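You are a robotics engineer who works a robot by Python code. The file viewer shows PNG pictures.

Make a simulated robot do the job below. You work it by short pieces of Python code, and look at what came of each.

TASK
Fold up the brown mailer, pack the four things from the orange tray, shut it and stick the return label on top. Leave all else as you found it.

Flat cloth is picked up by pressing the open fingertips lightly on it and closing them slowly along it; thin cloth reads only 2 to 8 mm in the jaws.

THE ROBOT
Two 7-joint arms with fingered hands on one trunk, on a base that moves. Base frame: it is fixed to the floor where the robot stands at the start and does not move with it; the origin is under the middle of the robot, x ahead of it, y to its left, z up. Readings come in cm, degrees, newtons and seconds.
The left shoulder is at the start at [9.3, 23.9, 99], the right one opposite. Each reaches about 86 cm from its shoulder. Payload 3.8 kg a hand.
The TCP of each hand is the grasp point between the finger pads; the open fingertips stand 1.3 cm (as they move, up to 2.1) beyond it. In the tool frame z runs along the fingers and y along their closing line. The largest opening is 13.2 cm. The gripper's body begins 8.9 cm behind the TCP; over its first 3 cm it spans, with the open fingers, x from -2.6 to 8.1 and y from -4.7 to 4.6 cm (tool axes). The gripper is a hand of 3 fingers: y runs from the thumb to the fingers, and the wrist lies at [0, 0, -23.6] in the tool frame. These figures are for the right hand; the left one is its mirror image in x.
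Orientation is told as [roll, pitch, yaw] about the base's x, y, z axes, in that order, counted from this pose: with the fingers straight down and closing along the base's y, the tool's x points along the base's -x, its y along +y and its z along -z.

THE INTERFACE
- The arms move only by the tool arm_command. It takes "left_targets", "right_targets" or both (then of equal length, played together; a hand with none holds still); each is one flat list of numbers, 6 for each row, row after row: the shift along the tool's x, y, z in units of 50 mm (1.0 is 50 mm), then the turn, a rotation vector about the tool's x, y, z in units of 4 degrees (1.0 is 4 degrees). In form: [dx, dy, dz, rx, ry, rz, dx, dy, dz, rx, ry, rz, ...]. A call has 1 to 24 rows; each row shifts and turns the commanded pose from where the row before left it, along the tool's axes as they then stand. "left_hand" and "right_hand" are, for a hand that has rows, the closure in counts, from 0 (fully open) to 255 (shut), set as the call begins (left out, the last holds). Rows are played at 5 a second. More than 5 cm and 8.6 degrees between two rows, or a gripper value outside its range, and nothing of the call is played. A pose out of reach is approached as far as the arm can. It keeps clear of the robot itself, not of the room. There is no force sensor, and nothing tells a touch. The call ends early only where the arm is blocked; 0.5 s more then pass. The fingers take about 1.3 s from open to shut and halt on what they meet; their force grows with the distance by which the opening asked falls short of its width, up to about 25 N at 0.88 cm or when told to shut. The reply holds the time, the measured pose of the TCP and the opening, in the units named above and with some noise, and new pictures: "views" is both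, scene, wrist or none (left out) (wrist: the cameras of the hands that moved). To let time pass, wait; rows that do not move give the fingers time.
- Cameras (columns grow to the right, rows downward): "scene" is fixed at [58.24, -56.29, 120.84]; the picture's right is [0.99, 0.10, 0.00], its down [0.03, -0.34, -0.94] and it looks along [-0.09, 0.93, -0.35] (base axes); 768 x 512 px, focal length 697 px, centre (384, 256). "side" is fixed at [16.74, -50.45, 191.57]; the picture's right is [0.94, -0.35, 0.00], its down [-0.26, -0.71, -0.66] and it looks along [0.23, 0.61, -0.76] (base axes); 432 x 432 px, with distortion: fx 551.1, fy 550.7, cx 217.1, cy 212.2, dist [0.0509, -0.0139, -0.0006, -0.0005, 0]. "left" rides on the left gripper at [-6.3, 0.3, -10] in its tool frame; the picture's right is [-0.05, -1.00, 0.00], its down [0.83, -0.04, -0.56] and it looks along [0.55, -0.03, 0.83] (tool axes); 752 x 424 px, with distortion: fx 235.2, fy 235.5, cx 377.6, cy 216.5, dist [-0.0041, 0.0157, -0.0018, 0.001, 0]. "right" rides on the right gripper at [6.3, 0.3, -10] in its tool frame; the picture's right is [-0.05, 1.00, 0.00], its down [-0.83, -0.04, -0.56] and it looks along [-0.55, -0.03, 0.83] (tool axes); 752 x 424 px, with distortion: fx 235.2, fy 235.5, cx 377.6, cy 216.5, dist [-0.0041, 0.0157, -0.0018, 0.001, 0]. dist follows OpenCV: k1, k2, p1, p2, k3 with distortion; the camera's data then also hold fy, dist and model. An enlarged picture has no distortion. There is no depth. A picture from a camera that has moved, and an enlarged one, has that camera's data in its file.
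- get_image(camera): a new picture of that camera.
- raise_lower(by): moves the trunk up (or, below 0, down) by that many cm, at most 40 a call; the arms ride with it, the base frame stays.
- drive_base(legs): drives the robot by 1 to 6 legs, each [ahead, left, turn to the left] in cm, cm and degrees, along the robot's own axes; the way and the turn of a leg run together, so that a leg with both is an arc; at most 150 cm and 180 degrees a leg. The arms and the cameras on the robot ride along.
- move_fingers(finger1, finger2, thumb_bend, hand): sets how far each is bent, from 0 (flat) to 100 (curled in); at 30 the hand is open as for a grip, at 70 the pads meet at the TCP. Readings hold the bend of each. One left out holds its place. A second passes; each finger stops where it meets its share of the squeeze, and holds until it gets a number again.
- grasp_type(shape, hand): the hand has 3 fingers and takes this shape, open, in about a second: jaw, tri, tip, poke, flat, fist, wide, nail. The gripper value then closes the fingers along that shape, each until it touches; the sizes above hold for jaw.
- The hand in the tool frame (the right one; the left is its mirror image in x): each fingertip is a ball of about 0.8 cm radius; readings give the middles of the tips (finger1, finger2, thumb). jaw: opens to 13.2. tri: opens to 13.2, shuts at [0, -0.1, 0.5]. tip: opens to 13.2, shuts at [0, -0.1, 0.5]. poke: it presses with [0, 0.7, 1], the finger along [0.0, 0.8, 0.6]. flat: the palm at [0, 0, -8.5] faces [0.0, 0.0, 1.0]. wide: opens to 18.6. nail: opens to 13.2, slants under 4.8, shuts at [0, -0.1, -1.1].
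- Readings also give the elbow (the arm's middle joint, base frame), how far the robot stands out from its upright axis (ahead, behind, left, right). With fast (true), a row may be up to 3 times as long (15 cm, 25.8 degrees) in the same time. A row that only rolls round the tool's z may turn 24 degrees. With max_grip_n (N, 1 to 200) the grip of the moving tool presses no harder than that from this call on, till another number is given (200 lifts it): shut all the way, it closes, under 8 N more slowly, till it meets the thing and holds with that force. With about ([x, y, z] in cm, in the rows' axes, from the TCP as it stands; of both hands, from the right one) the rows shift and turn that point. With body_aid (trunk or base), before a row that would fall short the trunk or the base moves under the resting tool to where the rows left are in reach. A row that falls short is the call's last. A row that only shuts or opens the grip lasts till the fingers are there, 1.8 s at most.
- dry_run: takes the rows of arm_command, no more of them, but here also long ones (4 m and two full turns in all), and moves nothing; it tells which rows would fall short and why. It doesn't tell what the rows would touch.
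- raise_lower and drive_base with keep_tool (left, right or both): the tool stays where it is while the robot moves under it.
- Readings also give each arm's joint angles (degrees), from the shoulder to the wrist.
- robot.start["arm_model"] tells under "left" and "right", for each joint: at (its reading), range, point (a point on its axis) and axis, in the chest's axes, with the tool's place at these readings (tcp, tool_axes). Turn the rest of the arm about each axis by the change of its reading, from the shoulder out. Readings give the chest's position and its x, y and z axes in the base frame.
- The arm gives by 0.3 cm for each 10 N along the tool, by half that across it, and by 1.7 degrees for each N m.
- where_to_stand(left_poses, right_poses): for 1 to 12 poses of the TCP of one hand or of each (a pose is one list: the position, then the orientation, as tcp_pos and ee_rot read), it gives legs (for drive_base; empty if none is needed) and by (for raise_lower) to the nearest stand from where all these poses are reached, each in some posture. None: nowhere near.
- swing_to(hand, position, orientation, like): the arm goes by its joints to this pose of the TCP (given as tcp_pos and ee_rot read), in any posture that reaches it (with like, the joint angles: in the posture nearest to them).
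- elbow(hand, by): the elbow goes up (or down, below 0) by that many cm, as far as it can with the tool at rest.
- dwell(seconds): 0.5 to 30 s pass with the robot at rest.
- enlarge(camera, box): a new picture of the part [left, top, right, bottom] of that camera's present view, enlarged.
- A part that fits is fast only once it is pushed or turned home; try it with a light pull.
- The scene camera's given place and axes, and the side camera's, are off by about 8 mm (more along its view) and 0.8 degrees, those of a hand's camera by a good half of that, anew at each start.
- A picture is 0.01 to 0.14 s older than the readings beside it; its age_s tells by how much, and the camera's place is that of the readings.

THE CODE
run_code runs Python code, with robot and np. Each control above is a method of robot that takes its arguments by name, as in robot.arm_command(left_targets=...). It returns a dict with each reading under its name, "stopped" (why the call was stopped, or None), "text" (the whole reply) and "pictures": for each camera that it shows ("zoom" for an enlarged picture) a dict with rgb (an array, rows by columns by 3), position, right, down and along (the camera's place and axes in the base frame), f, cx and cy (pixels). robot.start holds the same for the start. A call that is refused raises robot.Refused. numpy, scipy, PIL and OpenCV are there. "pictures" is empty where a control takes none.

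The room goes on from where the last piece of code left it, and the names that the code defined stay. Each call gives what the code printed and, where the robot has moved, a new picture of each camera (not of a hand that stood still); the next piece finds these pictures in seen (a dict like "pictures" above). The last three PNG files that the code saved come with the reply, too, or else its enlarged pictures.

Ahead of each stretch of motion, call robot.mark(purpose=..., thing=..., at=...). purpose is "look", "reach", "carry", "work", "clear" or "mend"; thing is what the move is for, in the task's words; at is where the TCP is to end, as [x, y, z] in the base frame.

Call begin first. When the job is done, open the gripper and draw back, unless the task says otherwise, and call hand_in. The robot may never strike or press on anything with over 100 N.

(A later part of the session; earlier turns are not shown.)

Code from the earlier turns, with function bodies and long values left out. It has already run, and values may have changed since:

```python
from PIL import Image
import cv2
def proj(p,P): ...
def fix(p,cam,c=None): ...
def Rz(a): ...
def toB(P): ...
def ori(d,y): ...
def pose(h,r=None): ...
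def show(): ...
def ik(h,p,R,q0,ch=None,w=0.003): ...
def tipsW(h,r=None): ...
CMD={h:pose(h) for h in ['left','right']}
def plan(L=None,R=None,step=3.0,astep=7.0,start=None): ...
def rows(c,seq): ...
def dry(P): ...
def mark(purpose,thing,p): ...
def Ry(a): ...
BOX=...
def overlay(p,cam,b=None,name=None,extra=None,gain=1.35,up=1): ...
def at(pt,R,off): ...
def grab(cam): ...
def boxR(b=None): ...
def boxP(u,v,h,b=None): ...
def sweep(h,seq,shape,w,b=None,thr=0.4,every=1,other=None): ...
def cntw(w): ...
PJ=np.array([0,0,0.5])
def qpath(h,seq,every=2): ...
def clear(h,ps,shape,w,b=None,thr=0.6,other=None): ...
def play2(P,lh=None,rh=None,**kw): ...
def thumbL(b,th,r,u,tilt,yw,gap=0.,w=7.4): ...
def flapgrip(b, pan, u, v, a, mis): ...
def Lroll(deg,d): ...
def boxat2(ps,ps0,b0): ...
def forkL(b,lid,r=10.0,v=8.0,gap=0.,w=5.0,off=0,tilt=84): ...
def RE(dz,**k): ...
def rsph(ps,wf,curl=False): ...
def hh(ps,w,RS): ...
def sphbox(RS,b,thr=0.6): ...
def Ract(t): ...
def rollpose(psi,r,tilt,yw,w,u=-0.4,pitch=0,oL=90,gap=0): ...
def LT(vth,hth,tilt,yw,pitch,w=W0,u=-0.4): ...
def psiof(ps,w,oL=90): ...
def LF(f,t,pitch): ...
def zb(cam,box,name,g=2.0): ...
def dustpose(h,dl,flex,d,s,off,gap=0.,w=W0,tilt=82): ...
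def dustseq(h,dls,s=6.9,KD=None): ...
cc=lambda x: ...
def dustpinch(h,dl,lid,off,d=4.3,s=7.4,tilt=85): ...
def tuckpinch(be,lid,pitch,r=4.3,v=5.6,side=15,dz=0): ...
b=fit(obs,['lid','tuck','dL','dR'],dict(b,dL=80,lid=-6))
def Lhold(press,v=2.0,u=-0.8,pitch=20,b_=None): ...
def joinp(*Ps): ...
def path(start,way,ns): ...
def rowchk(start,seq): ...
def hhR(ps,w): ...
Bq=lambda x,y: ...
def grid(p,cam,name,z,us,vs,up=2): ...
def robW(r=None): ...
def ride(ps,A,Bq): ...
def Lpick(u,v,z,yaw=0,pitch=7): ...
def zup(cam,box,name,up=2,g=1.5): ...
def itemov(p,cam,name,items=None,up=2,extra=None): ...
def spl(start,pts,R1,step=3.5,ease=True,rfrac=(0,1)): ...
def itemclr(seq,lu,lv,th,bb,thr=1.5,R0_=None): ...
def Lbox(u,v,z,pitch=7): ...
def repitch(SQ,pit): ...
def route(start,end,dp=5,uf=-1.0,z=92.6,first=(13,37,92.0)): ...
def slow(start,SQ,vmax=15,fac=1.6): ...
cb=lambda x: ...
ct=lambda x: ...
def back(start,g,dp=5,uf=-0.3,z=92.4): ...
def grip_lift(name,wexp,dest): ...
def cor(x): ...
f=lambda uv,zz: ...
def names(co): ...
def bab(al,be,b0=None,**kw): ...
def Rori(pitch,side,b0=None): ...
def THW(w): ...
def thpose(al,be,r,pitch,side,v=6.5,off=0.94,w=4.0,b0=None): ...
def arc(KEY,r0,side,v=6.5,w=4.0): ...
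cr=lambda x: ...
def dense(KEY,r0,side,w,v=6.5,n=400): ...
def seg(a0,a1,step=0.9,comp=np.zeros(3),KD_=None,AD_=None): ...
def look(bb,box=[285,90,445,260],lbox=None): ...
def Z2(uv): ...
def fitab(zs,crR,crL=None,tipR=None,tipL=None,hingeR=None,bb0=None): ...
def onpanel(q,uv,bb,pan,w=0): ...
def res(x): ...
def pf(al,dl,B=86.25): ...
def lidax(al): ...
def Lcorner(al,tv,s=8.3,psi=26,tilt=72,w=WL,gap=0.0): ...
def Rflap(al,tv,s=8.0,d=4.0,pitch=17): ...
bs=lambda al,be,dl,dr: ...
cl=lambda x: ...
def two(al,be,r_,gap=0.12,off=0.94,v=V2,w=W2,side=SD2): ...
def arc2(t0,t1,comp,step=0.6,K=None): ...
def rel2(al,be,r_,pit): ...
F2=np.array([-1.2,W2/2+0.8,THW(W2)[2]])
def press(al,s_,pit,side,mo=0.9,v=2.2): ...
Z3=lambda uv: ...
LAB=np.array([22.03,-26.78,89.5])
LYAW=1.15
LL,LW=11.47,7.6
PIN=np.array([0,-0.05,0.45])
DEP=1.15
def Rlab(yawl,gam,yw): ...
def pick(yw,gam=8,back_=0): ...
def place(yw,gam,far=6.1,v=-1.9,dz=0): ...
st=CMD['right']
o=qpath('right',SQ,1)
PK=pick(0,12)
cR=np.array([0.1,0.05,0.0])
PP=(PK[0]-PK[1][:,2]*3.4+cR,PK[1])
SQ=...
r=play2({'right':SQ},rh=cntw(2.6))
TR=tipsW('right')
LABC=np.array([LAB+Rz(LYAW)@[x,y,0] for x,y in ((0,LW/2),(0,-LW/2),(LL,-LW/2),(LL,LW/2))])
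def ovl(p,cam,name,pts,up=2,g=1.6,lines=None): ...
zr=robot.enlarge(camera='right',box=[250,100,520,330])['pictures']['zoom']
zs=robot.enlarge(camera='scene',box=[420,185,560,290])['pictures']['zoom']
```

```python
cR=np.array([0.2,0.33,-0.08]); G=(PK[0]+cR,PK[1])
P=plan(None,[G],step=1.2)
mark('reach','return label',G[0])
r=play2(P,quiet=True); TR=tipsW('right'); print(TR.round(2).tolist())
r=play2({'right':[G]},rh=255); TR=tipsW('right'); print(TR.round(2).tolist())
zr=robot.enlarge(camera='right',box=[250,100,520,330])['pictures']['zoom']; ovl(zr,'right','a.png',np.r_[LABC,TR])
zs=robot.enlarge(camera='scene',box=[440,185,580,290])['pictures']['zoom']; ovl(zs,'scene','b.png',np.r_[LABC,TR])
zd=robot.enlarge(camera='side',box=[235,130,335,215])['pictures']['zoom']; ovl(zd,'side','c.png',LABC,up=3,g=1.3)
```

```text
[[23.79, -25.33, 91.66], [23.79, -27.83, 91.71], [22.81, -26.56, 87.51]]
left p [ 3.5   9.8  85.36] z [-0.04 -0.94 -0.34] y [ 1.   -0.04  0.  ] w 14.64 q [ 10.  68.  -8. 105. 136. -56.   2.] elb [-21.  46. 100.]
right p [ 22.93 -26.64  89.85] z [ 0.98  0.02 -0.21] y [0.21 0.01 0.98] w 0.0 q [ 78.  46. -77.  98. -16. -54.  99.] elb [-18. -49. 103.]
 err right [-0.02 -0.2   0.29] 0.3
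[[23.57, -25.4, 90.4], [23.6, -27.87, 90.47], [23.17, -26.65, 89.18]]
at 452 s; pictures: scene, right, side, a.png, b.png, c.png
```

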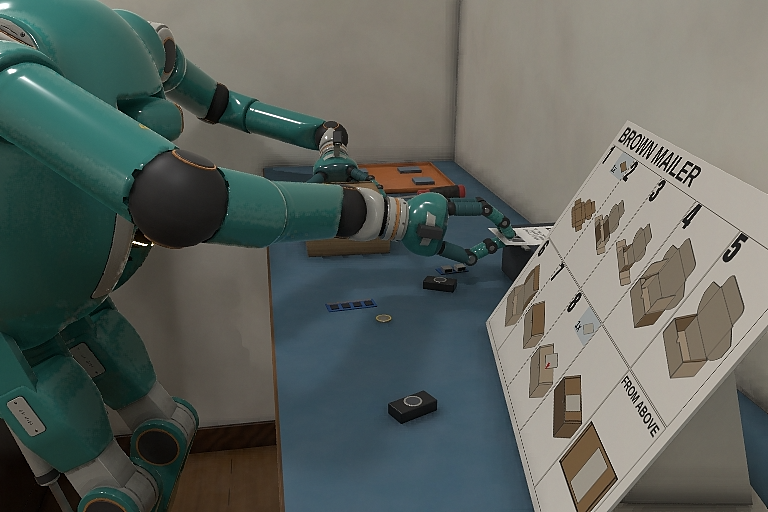

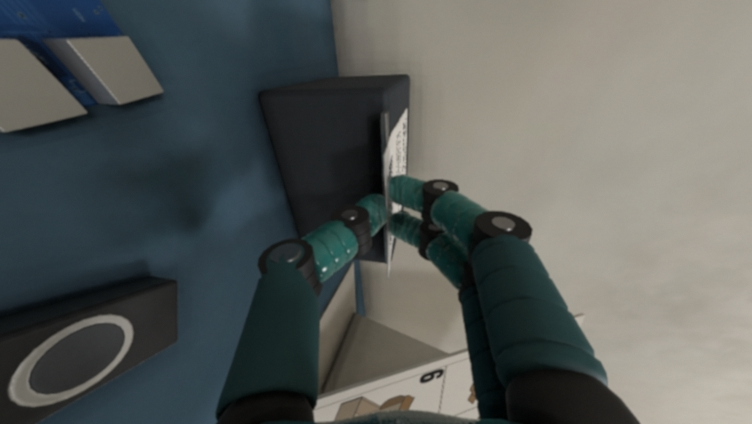

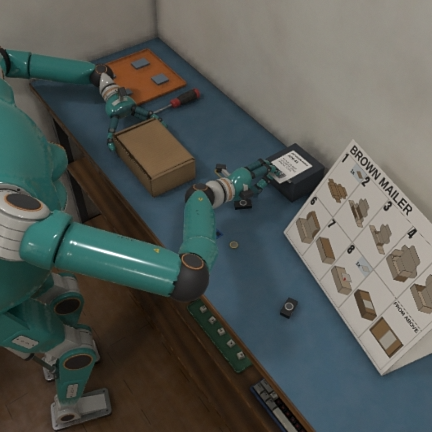

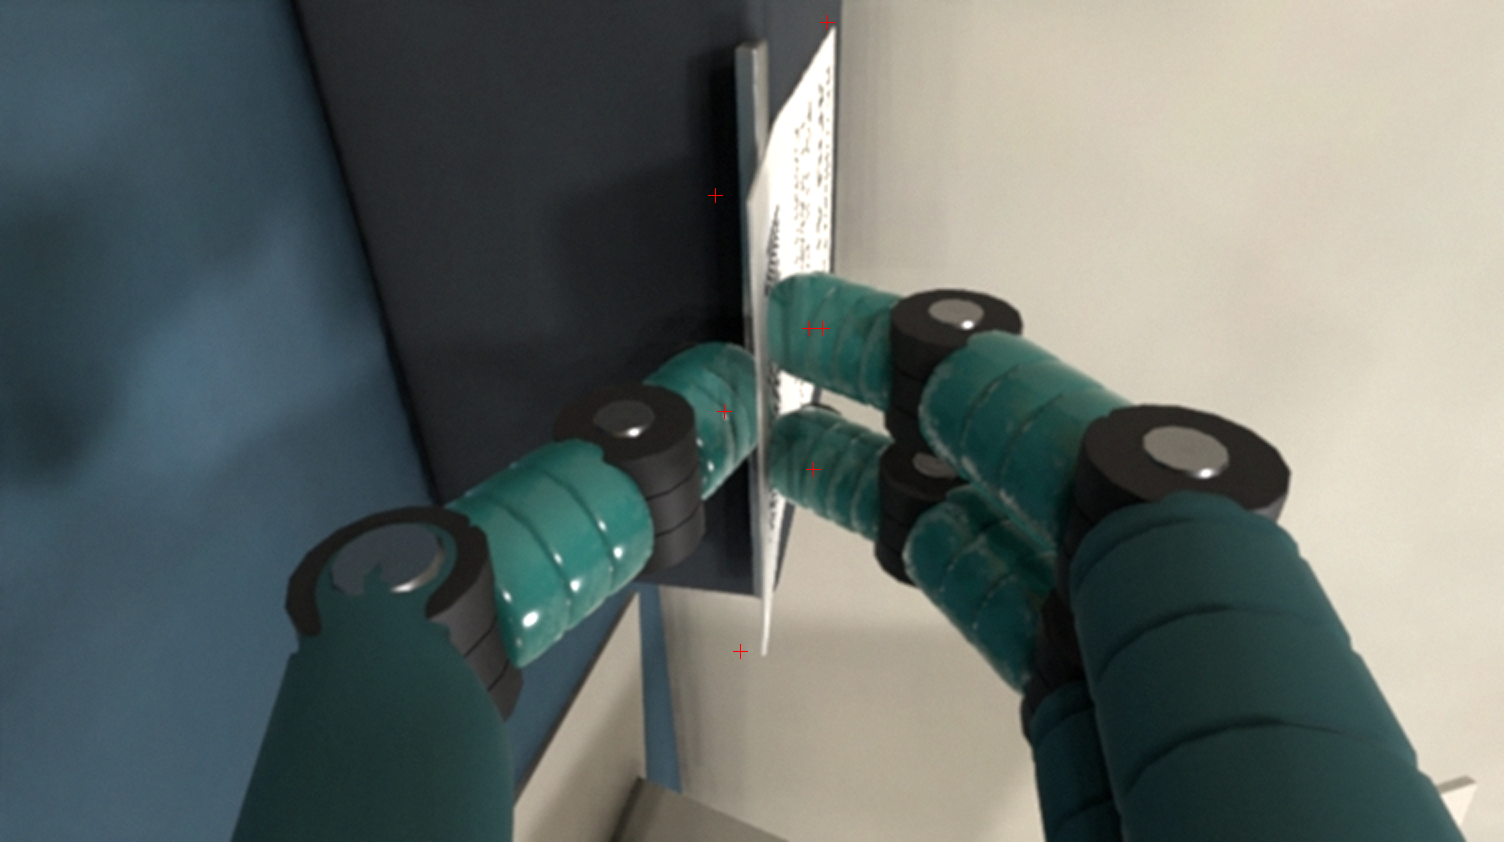

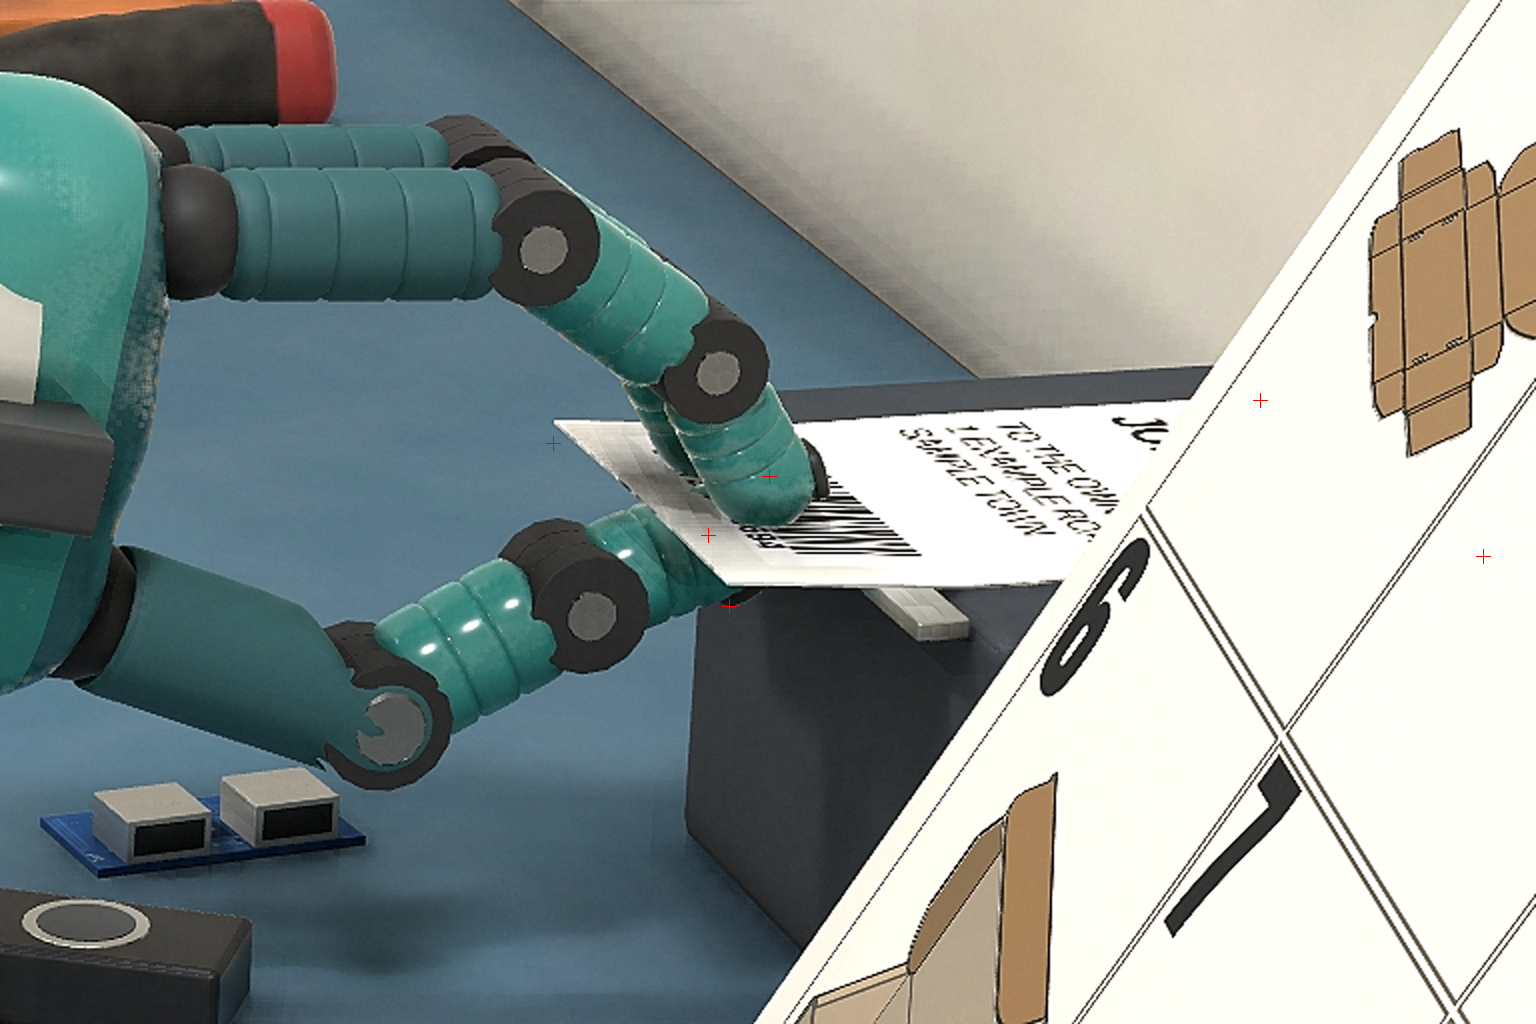

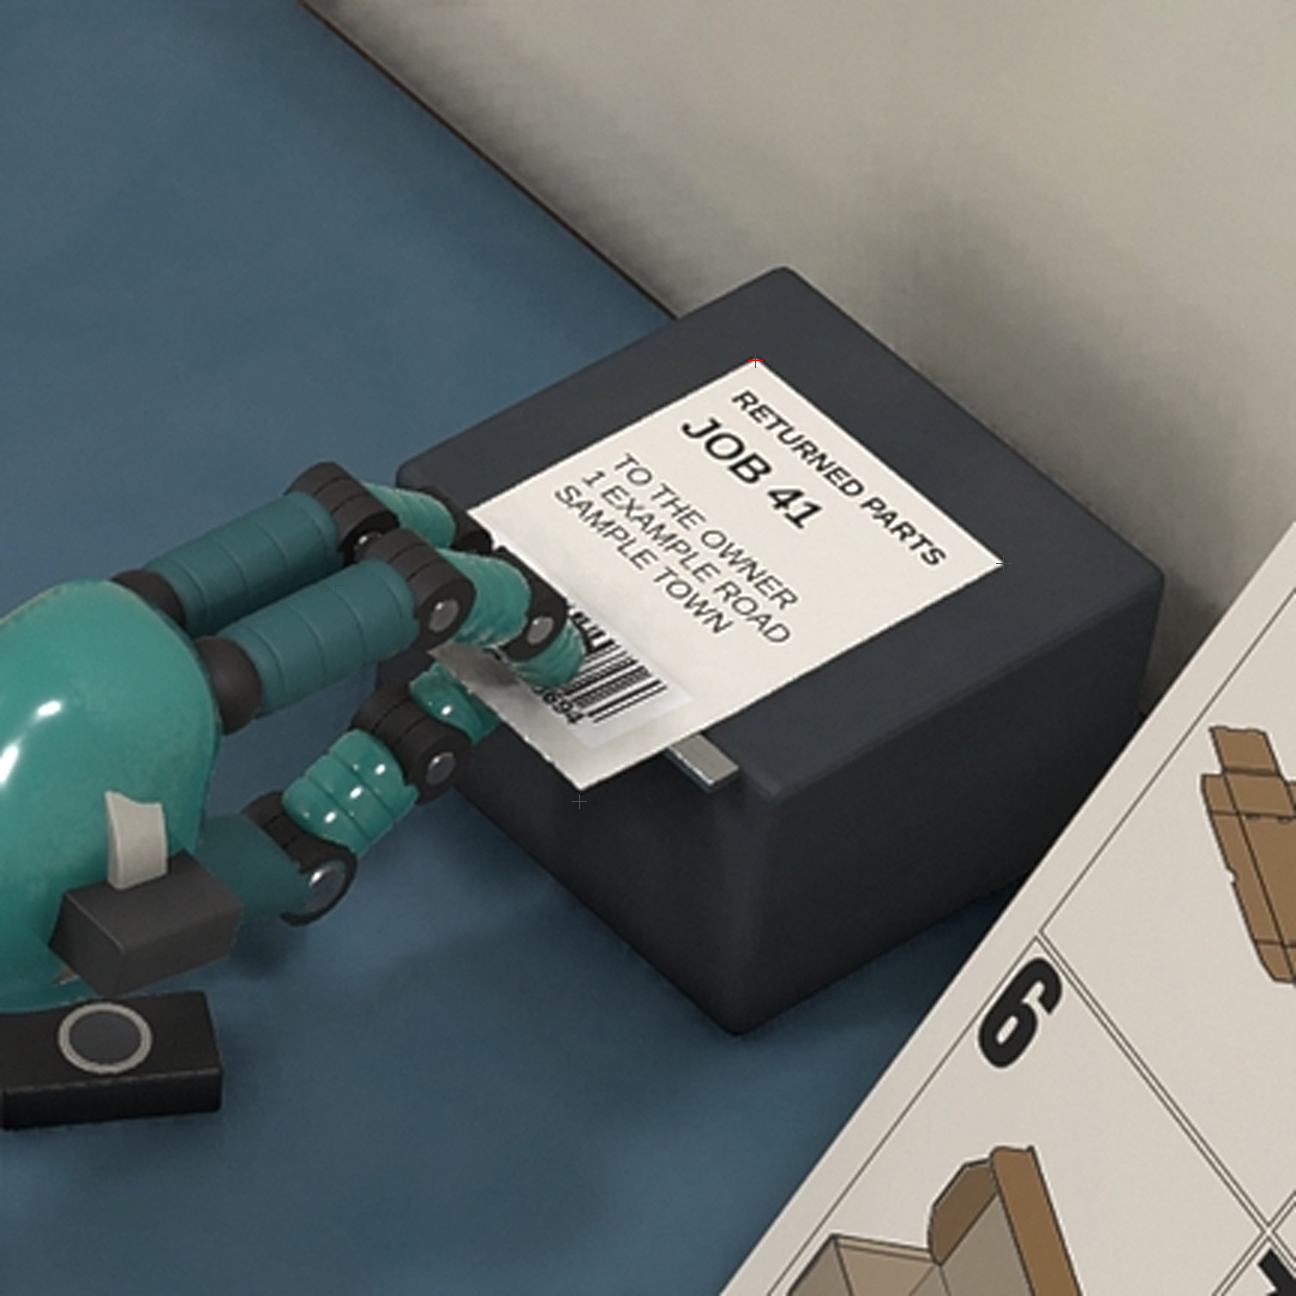

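```python
p0=CMD['right'][0]+CMD['right'][1]@PIN
def lp(du,dz,gam,dv=0): return at(p0+Rz(LYAW)@[du,dv,dz],Rlab(LYAW,gam,0),PIN)
S1=[lp(0.03,0.4,14),lp(0.08,0.9,16),lp(0.15,1.4,18),lp(0.22,1.9,20)]
mark('work','return label',S1[-1][0])
r=play2({'right':S1}); TR=tipsW('right'); print(TR.round(2).tolist())
zr=robot.enlarge(camera='right',box=[250,60,520,330])['pictures']['zoom']; ovl(zr,'right','a.png',LABC)
zs=robot.enlarge(camera='scene',box=[440,185,580,290])['pictures']['zoom']; ovl(zs,'scene','b.png',LABC,g=1.2)
zd=robot.enlarge(camera='side',box=[235,130,335,215])['pictures']['zoom']; ovl(zd,'side','c.png',LABC,up=3,g=1.2)
```

```text
left p [ 3.49  9.81 85.35] z [-0.04 -0.94 -0.34] y [ 1.   -0.04  0.  ] w 14.34 q [ 10.  68.  -8. 105. 136. -56.   2.] elb [-21.  46. 100.]
right p [ 23.   -26.55  91.43] z [ 0.94  0.02 -0.34] y [0.34 0.   0.94] w 0.0 q [ 85.  49. -79. 100.   1. -54.  93.] elb [-17. -50. 107.]
 err right [-0.19 -0.12 -0.09] 0.1
[[23.72, -25.31, 91.89], [23.63, -27.75, 91.89], [23.01, -26.51, 90.85]]
at 453 s; pictures: scene, right, side, a.png, b.png, c.png
```

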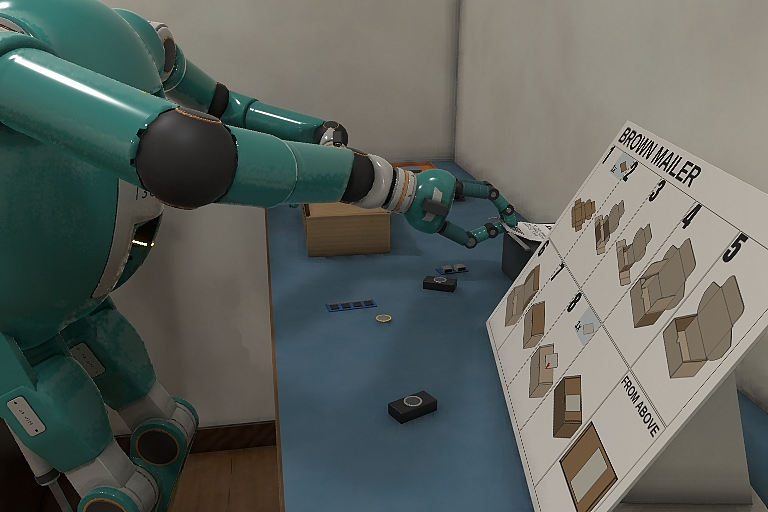

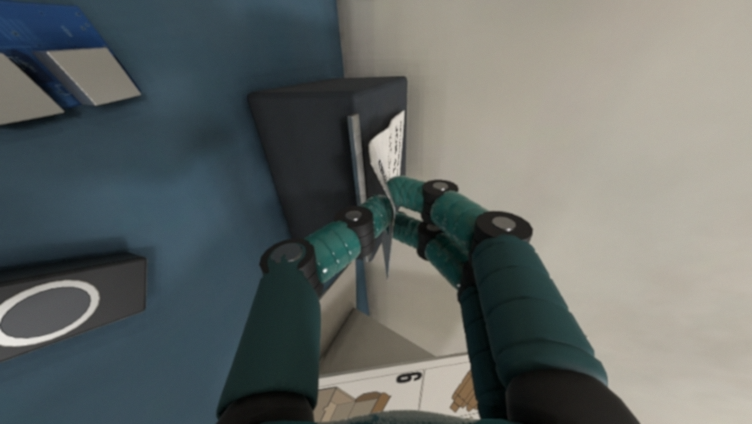

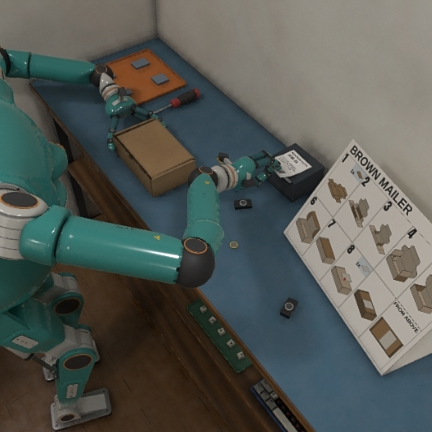

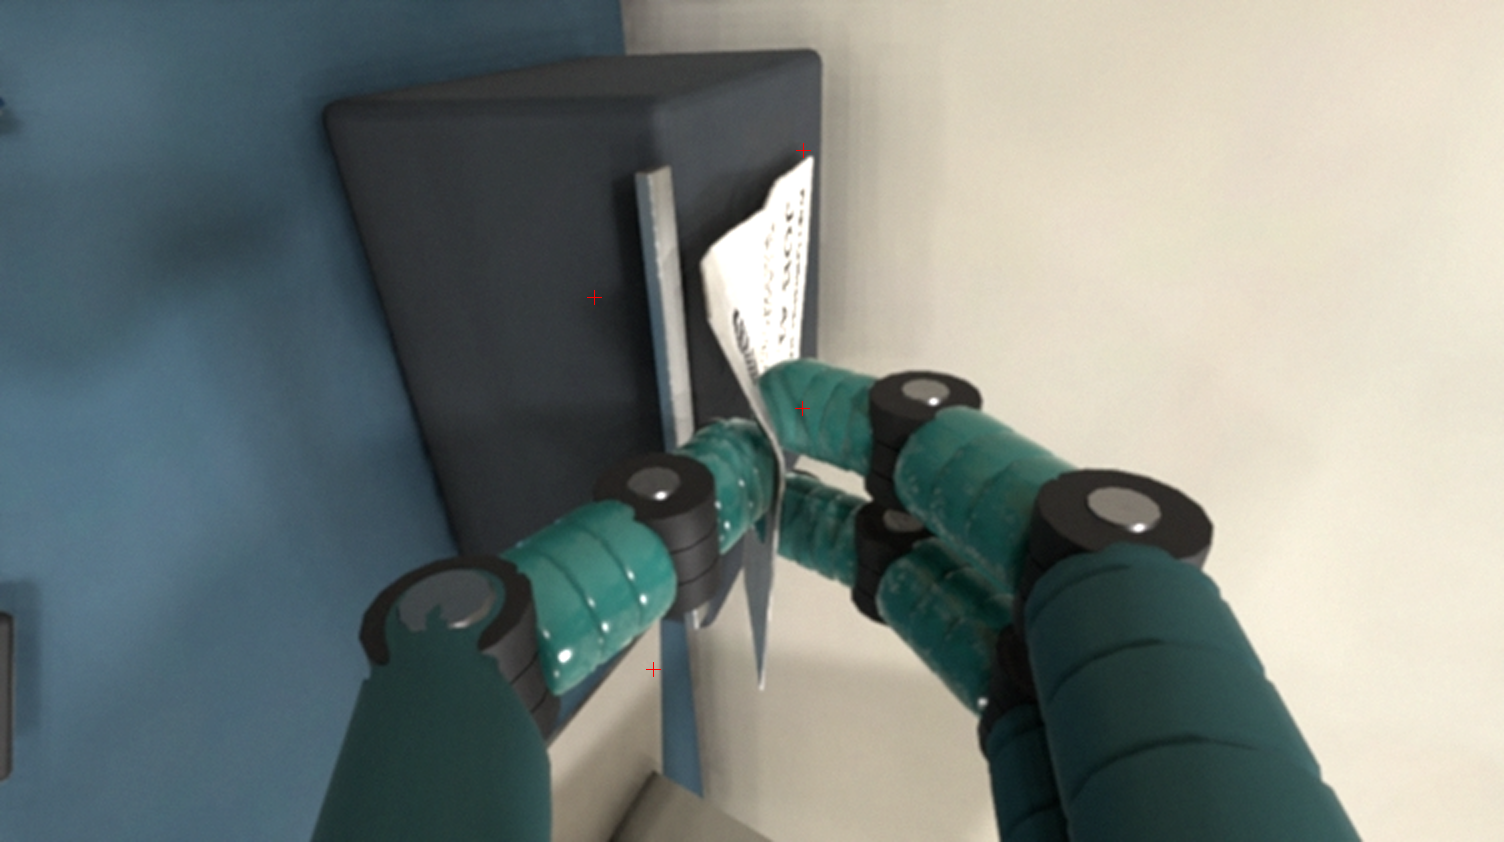

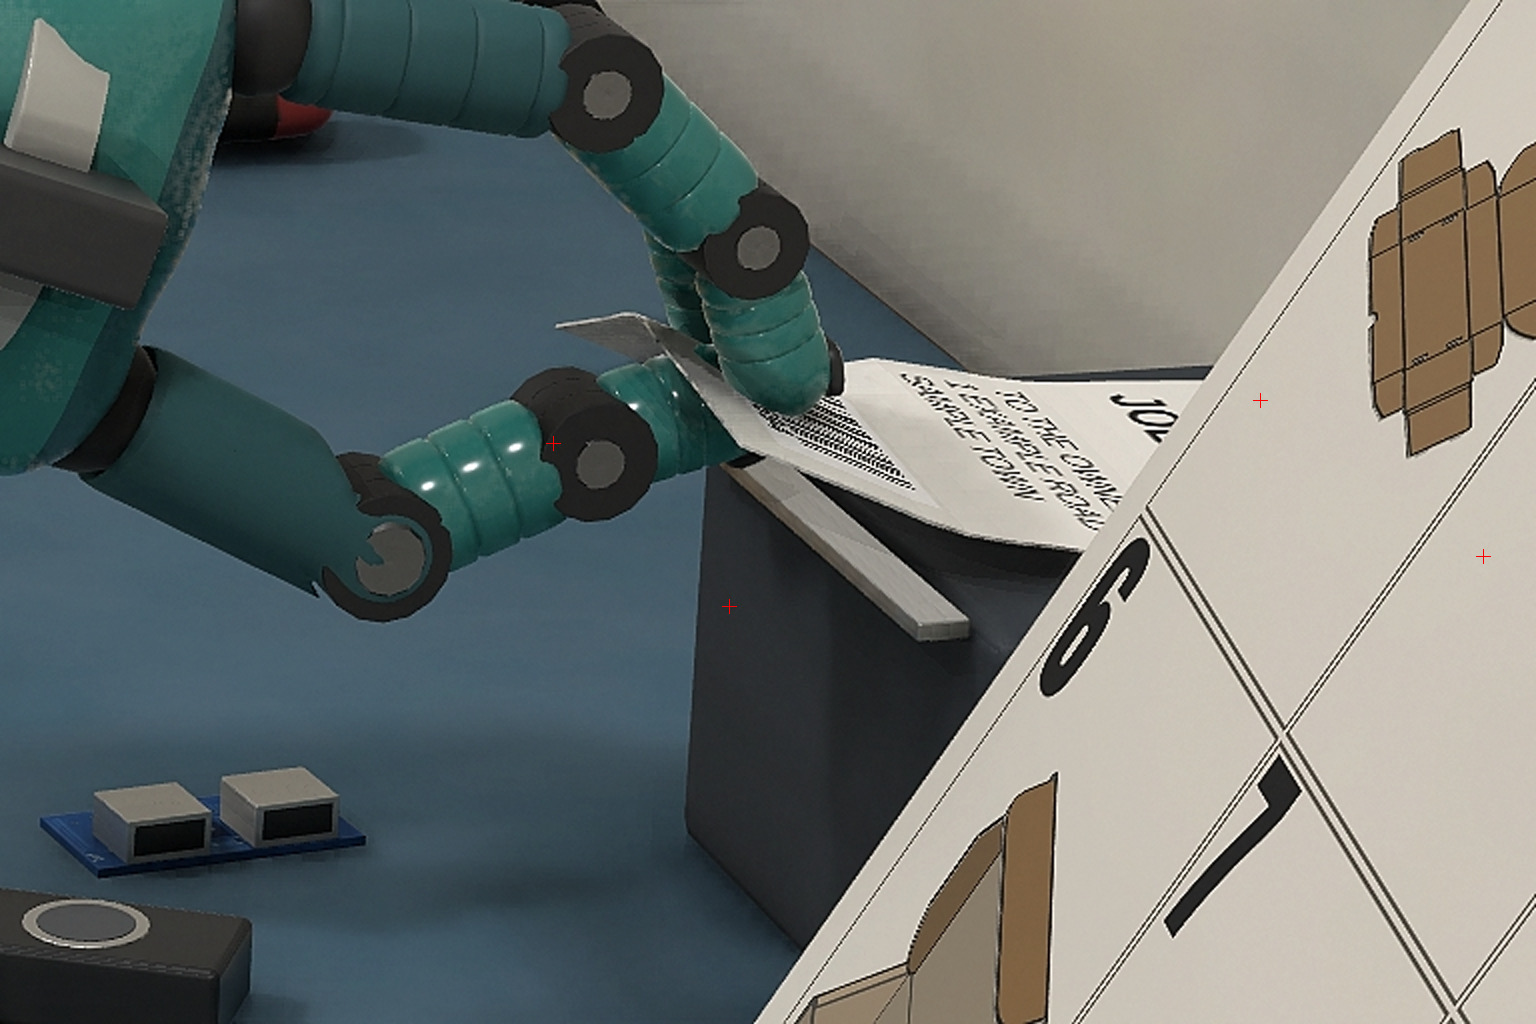

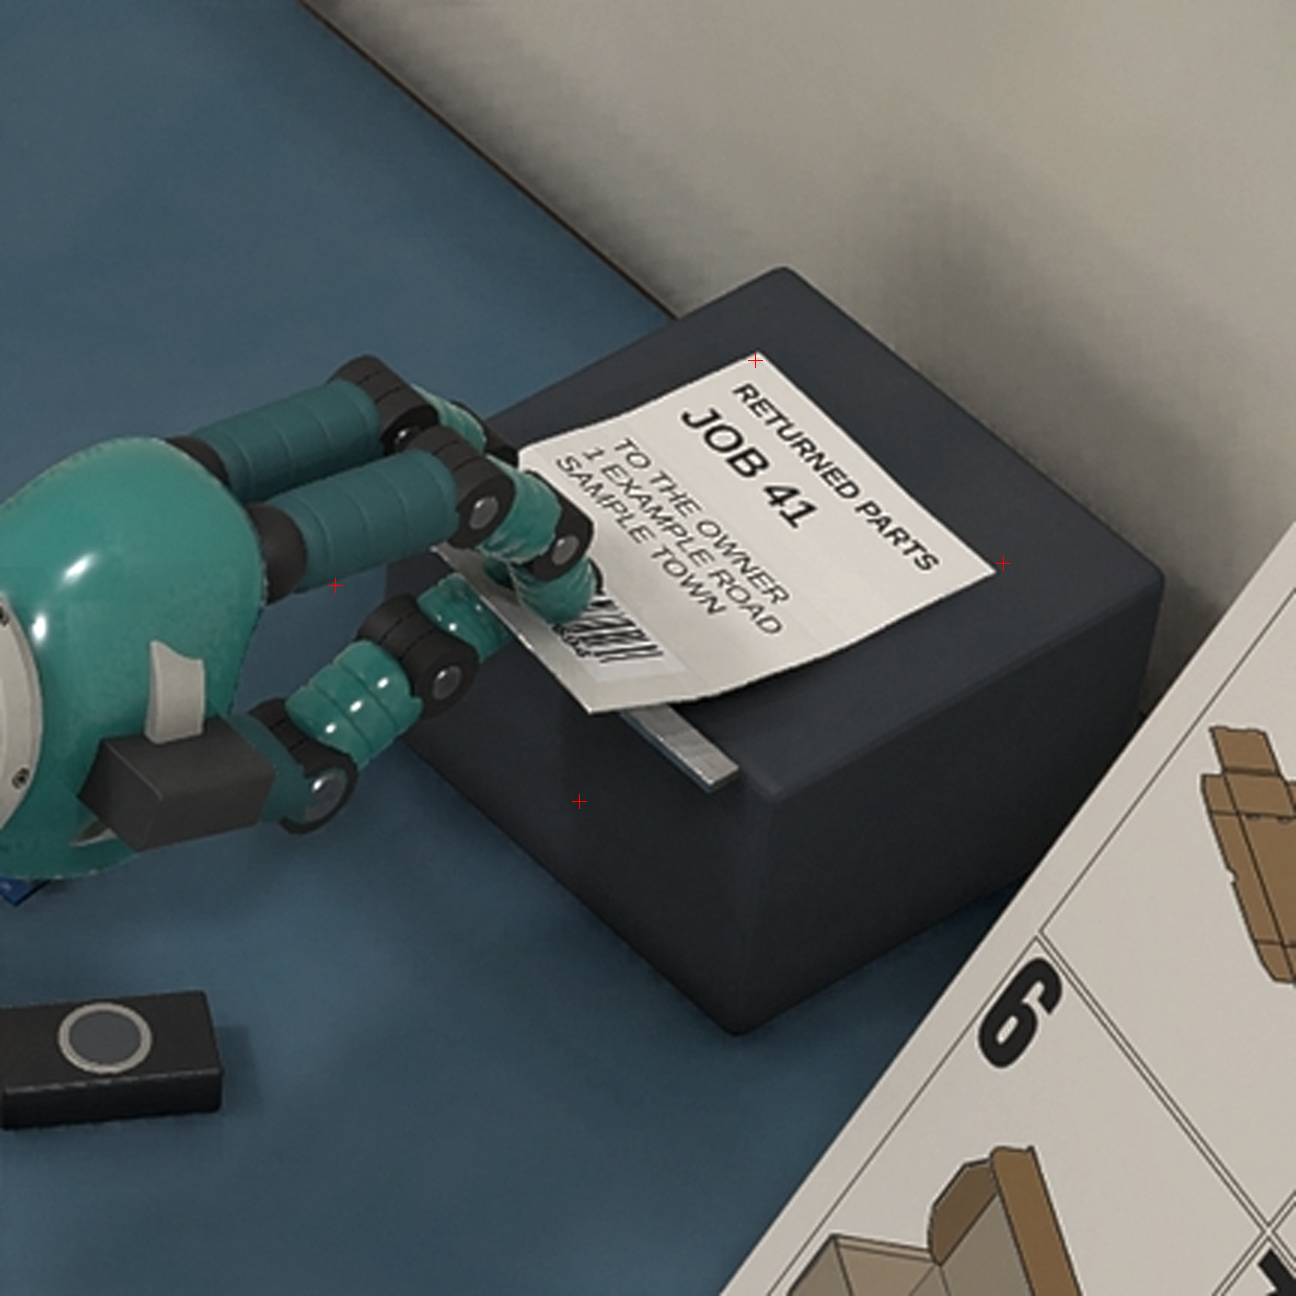

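```python
S1=[lp(0.25,2.5,19),lp(0.2,3.2,17.5),lp(0.0,4.1,15.5),lp(-0.4,5.0,13.5),lp(-1.0,5.8,12)]
mark('work','return label',S1[-1][0])
r=play2({'right':S1,'left':[CMD['left']]*5},lh=cntw(17.2)); TR=tipsW('right'); print(TR.round(2).tolist())
zs=robot.enlarge(camera='scene',box=[440,165,580,270])['pictures']['zoom']; ovl(zs,'scene','b.png',LABC,g=1.2)
zd=robot.enlarge(camera='side',box=[235,120,335,205])['pictures']['zoom']; ovl(zd,'side','c.png',LABC,up=3,g=1.2)
pl=grab('left'); overlay(pl,'left',b,'a.png',up=2,gain=1.6)
```

```text
left p [ 3.55  9.71 85.39] z [-0.03 -0.94 -0.34] y [ 1.   -0.04  0.  ] w 17.13 q [ 10.  68.  -8. 105. 136. -56.   2.] elb [-21.  46. 100.]
right p [ 21.92 -26.54  95.53] z [ 0.98  0.02 -0.2 ] y [0.2  0.   0.98] w 0.0 q [ 84.  51. -77. 106.  -8. -57.  97.] elb [-18. -51. 107.]
 err right [-0.03 -0.08  0.17] 0.3
 err left [-0.1  -0.04 -0.16] 0.1
[[22.56, -25.31, 96.09], [22.48, -27.74, 96.07], [22.01, -26.49, 94.96]]
at 455 s; pictures: scene, right, left, side, b.png, c.png, a.png
```

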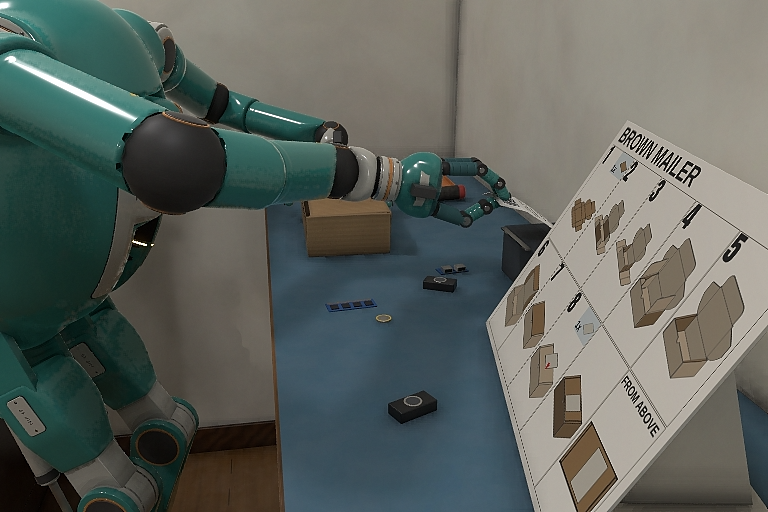

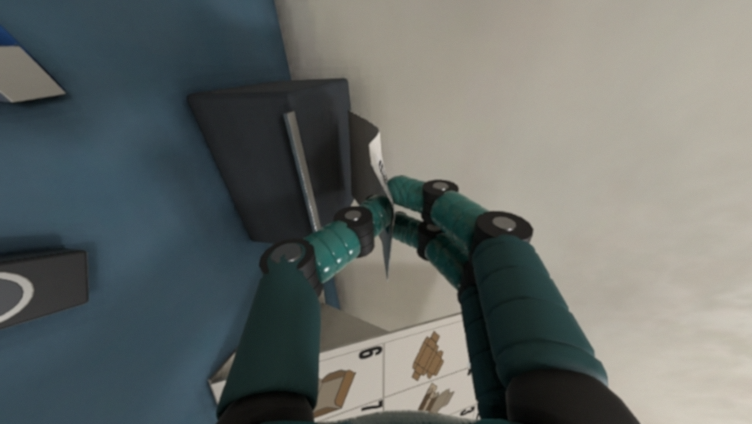

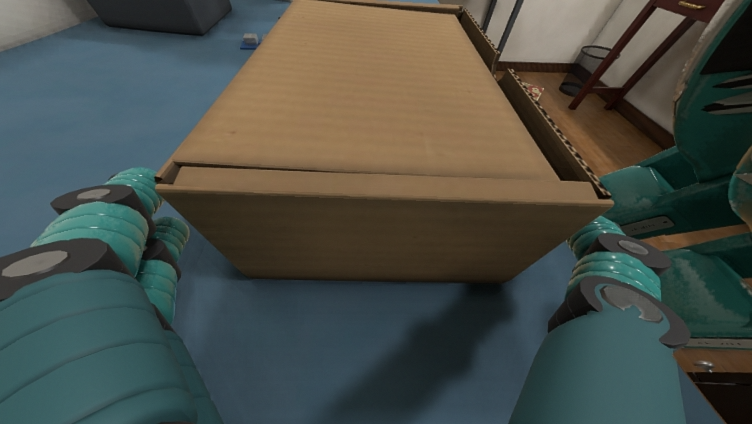

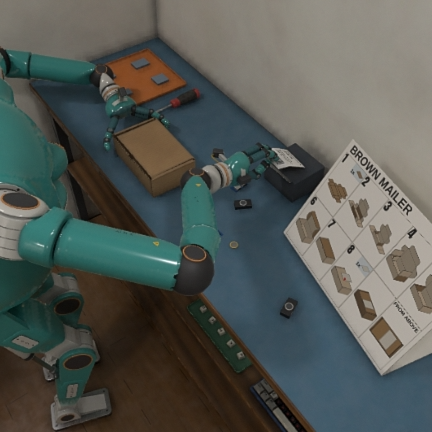

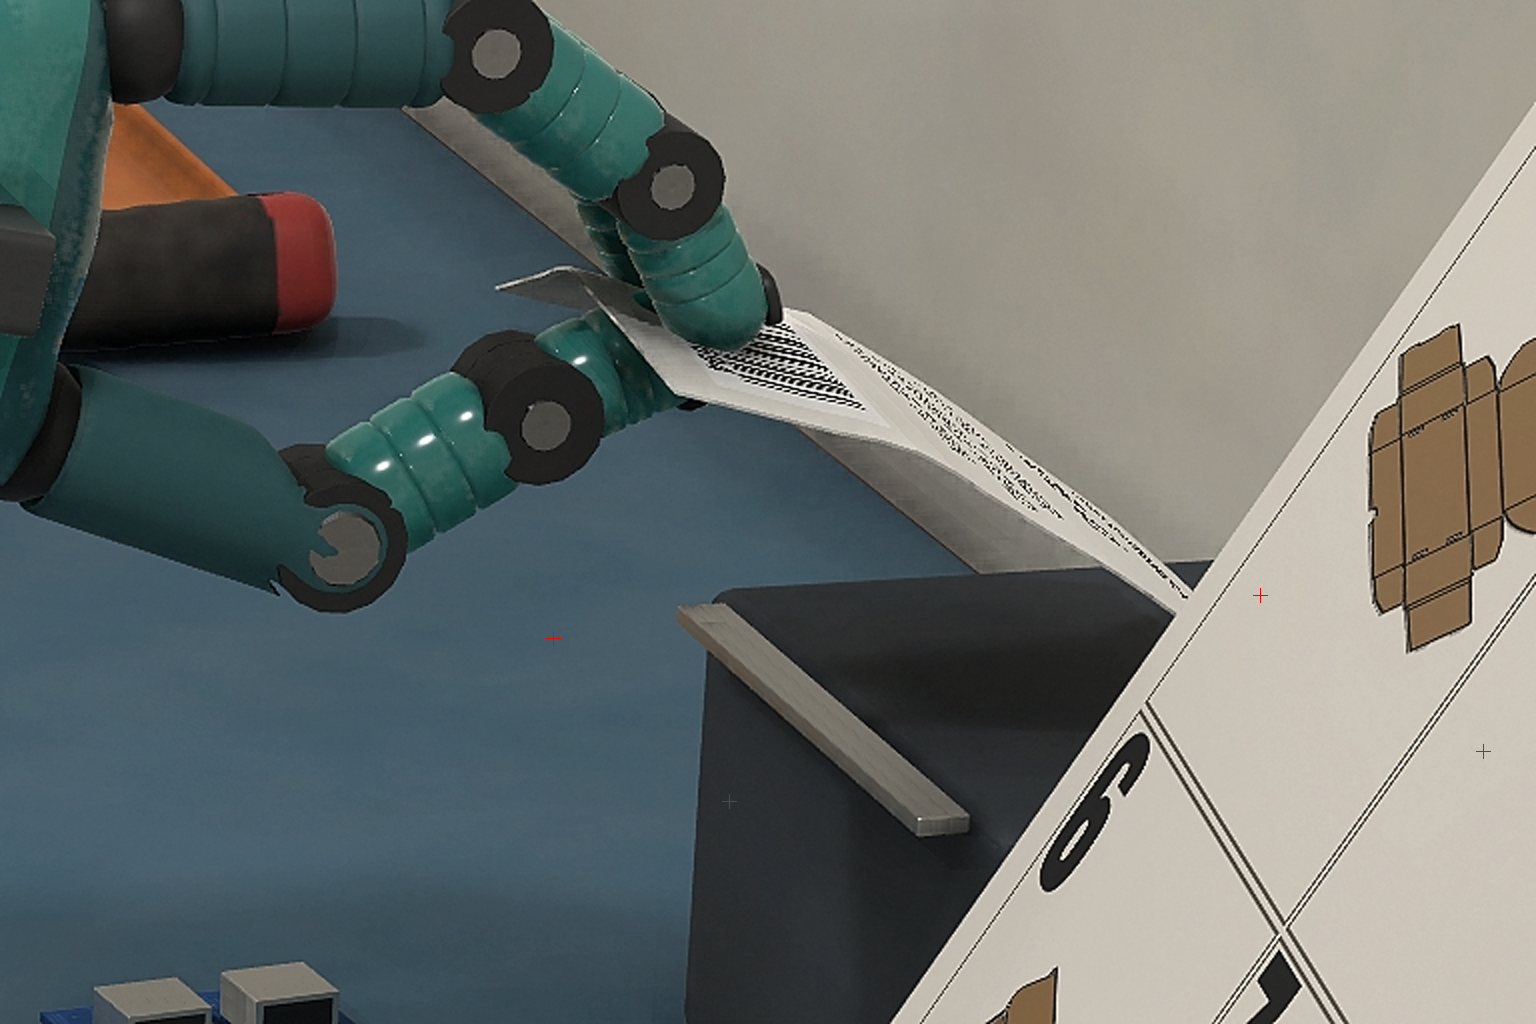

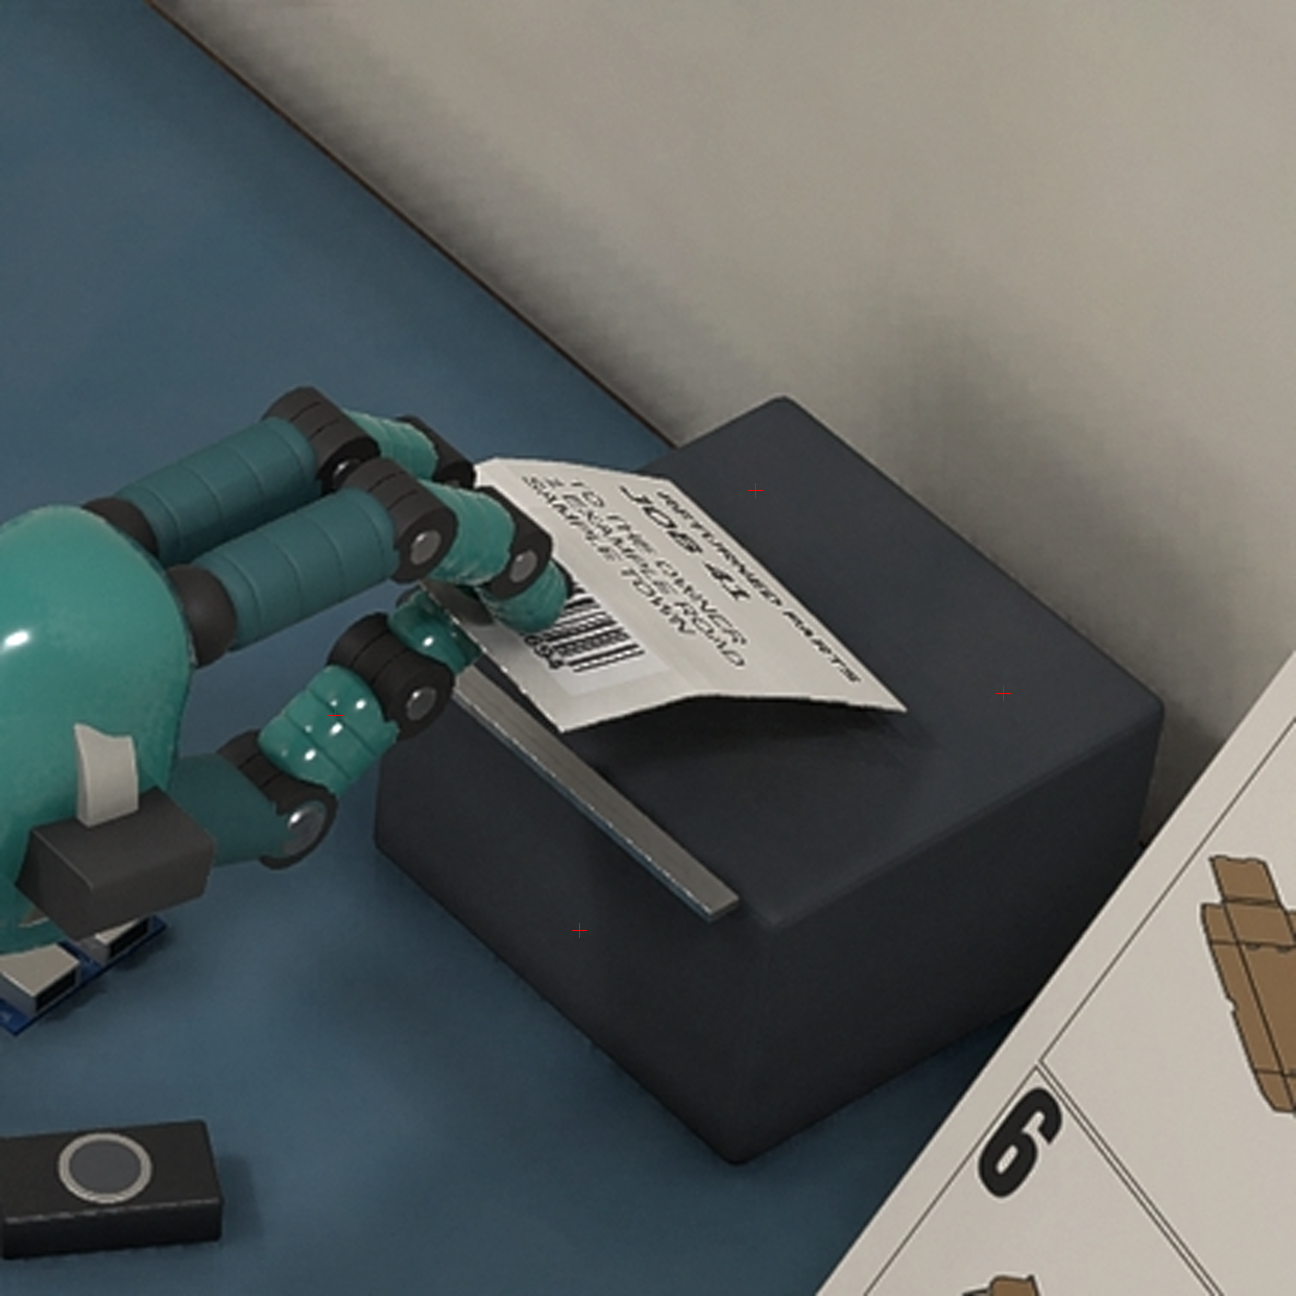

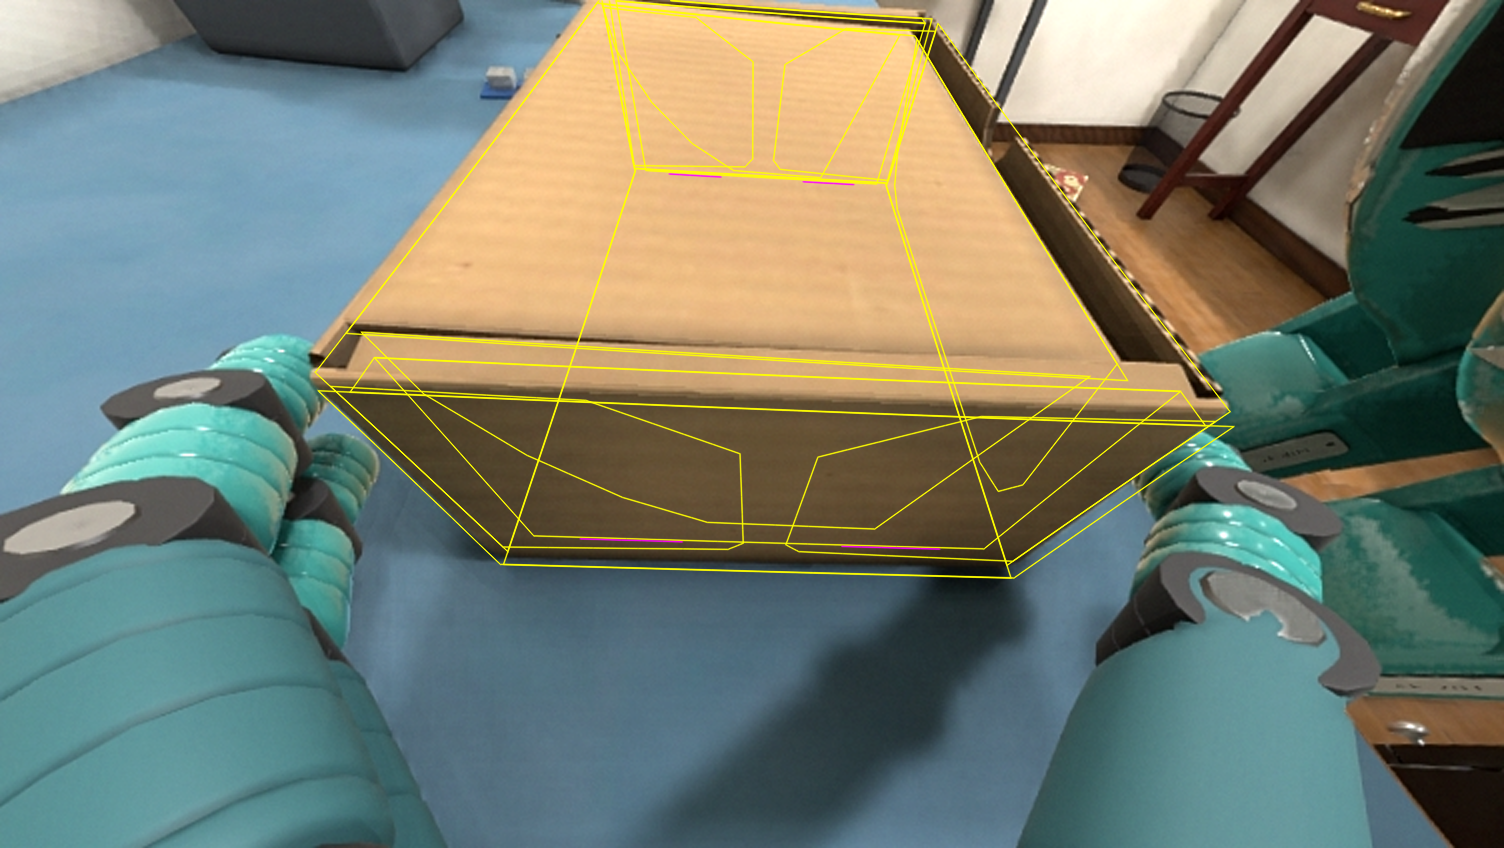

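```python
print(PIN,LAB,LABC,LL,LW,DEP,PJ,F2,p0)
print(b)
show()
```

```text
[ 0.   -0.05  0.45] [ 22.03 -26.78  89.5 ] [[ 21.95 -22.98  89.5 ]
 [ 22.11 -30.58  89.5 ]
 [ 33.57 -30.35  89.5 ]
 [ 33.42 -22.75  89.5 ]] 11.47 7.6 1.15 [0.  0.  0.5] [-1.2   2.95  0.55] [ 23.38 -26.43  89.42]
{'u': np.float64(3.1295813991488113), 'v': np.float64(1.3176101920339784), 'yaw': np.float64(-1.785257374395274), 'z': 82.2, 'pitch': 0, 'F': np.float64(87.54264955989444), 'B': np.float64(87.33914679712593), 'lid': np.float64(93.96085320287408), 'tuck': 82, 'eFL': 90, 'eFR': 90, 'eBL': 90, 'eBR': 90, 'dL': 88, 'dR': 88, 'oL': 90, 'oR': 90, 'bL': 90, 'bR': 90, 'iL': 90, 'iR': 90, 'roll': 0}
left p [ 3.55  9.71 85.39] z [-0.03 -0.94 -0.34] y [ 1.   -0.04  0.  ] w 17.13 q [ 10.  68.  -8. 105. 136. -56.   2.] elb [-21.  46. 100.]
right p [ 21.92 -26.54  95.53] z [ 0.98  0.02 -0.2 ] y [0.2  0.   0.98] w 0.0 q [ 84.  51. -77. 106.  -8. -57.  97.] elb [-18. -51. 107.]
at 455 s; pictures: none, as the robot has not moved
```

```python
from PIL import Image
PP={c:robot.get_image(camera=c)['pictures'][c] for c in ['scene','side','left','right']}
def sv(p,name,gain=1.2,up=1):
    im=np.clip(np.asarray(p['rgb'])*gain,0,255).astype(np.uint8)
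    if up!=1: im=cv2.resize(im,None,fx=up,fy=up,interpolation=cv2.INTER_CUBIC)
    Image.fromarray(im).save(name)
sv(PP['scene'],'a1.png',up=1.5); sv(PP['side'],'a2.png',up=2); sv(PP['right'],'a3.png',up=1.5)
```

```text
at 455 s; pictures: a1.png, a2.png, a3.png
```

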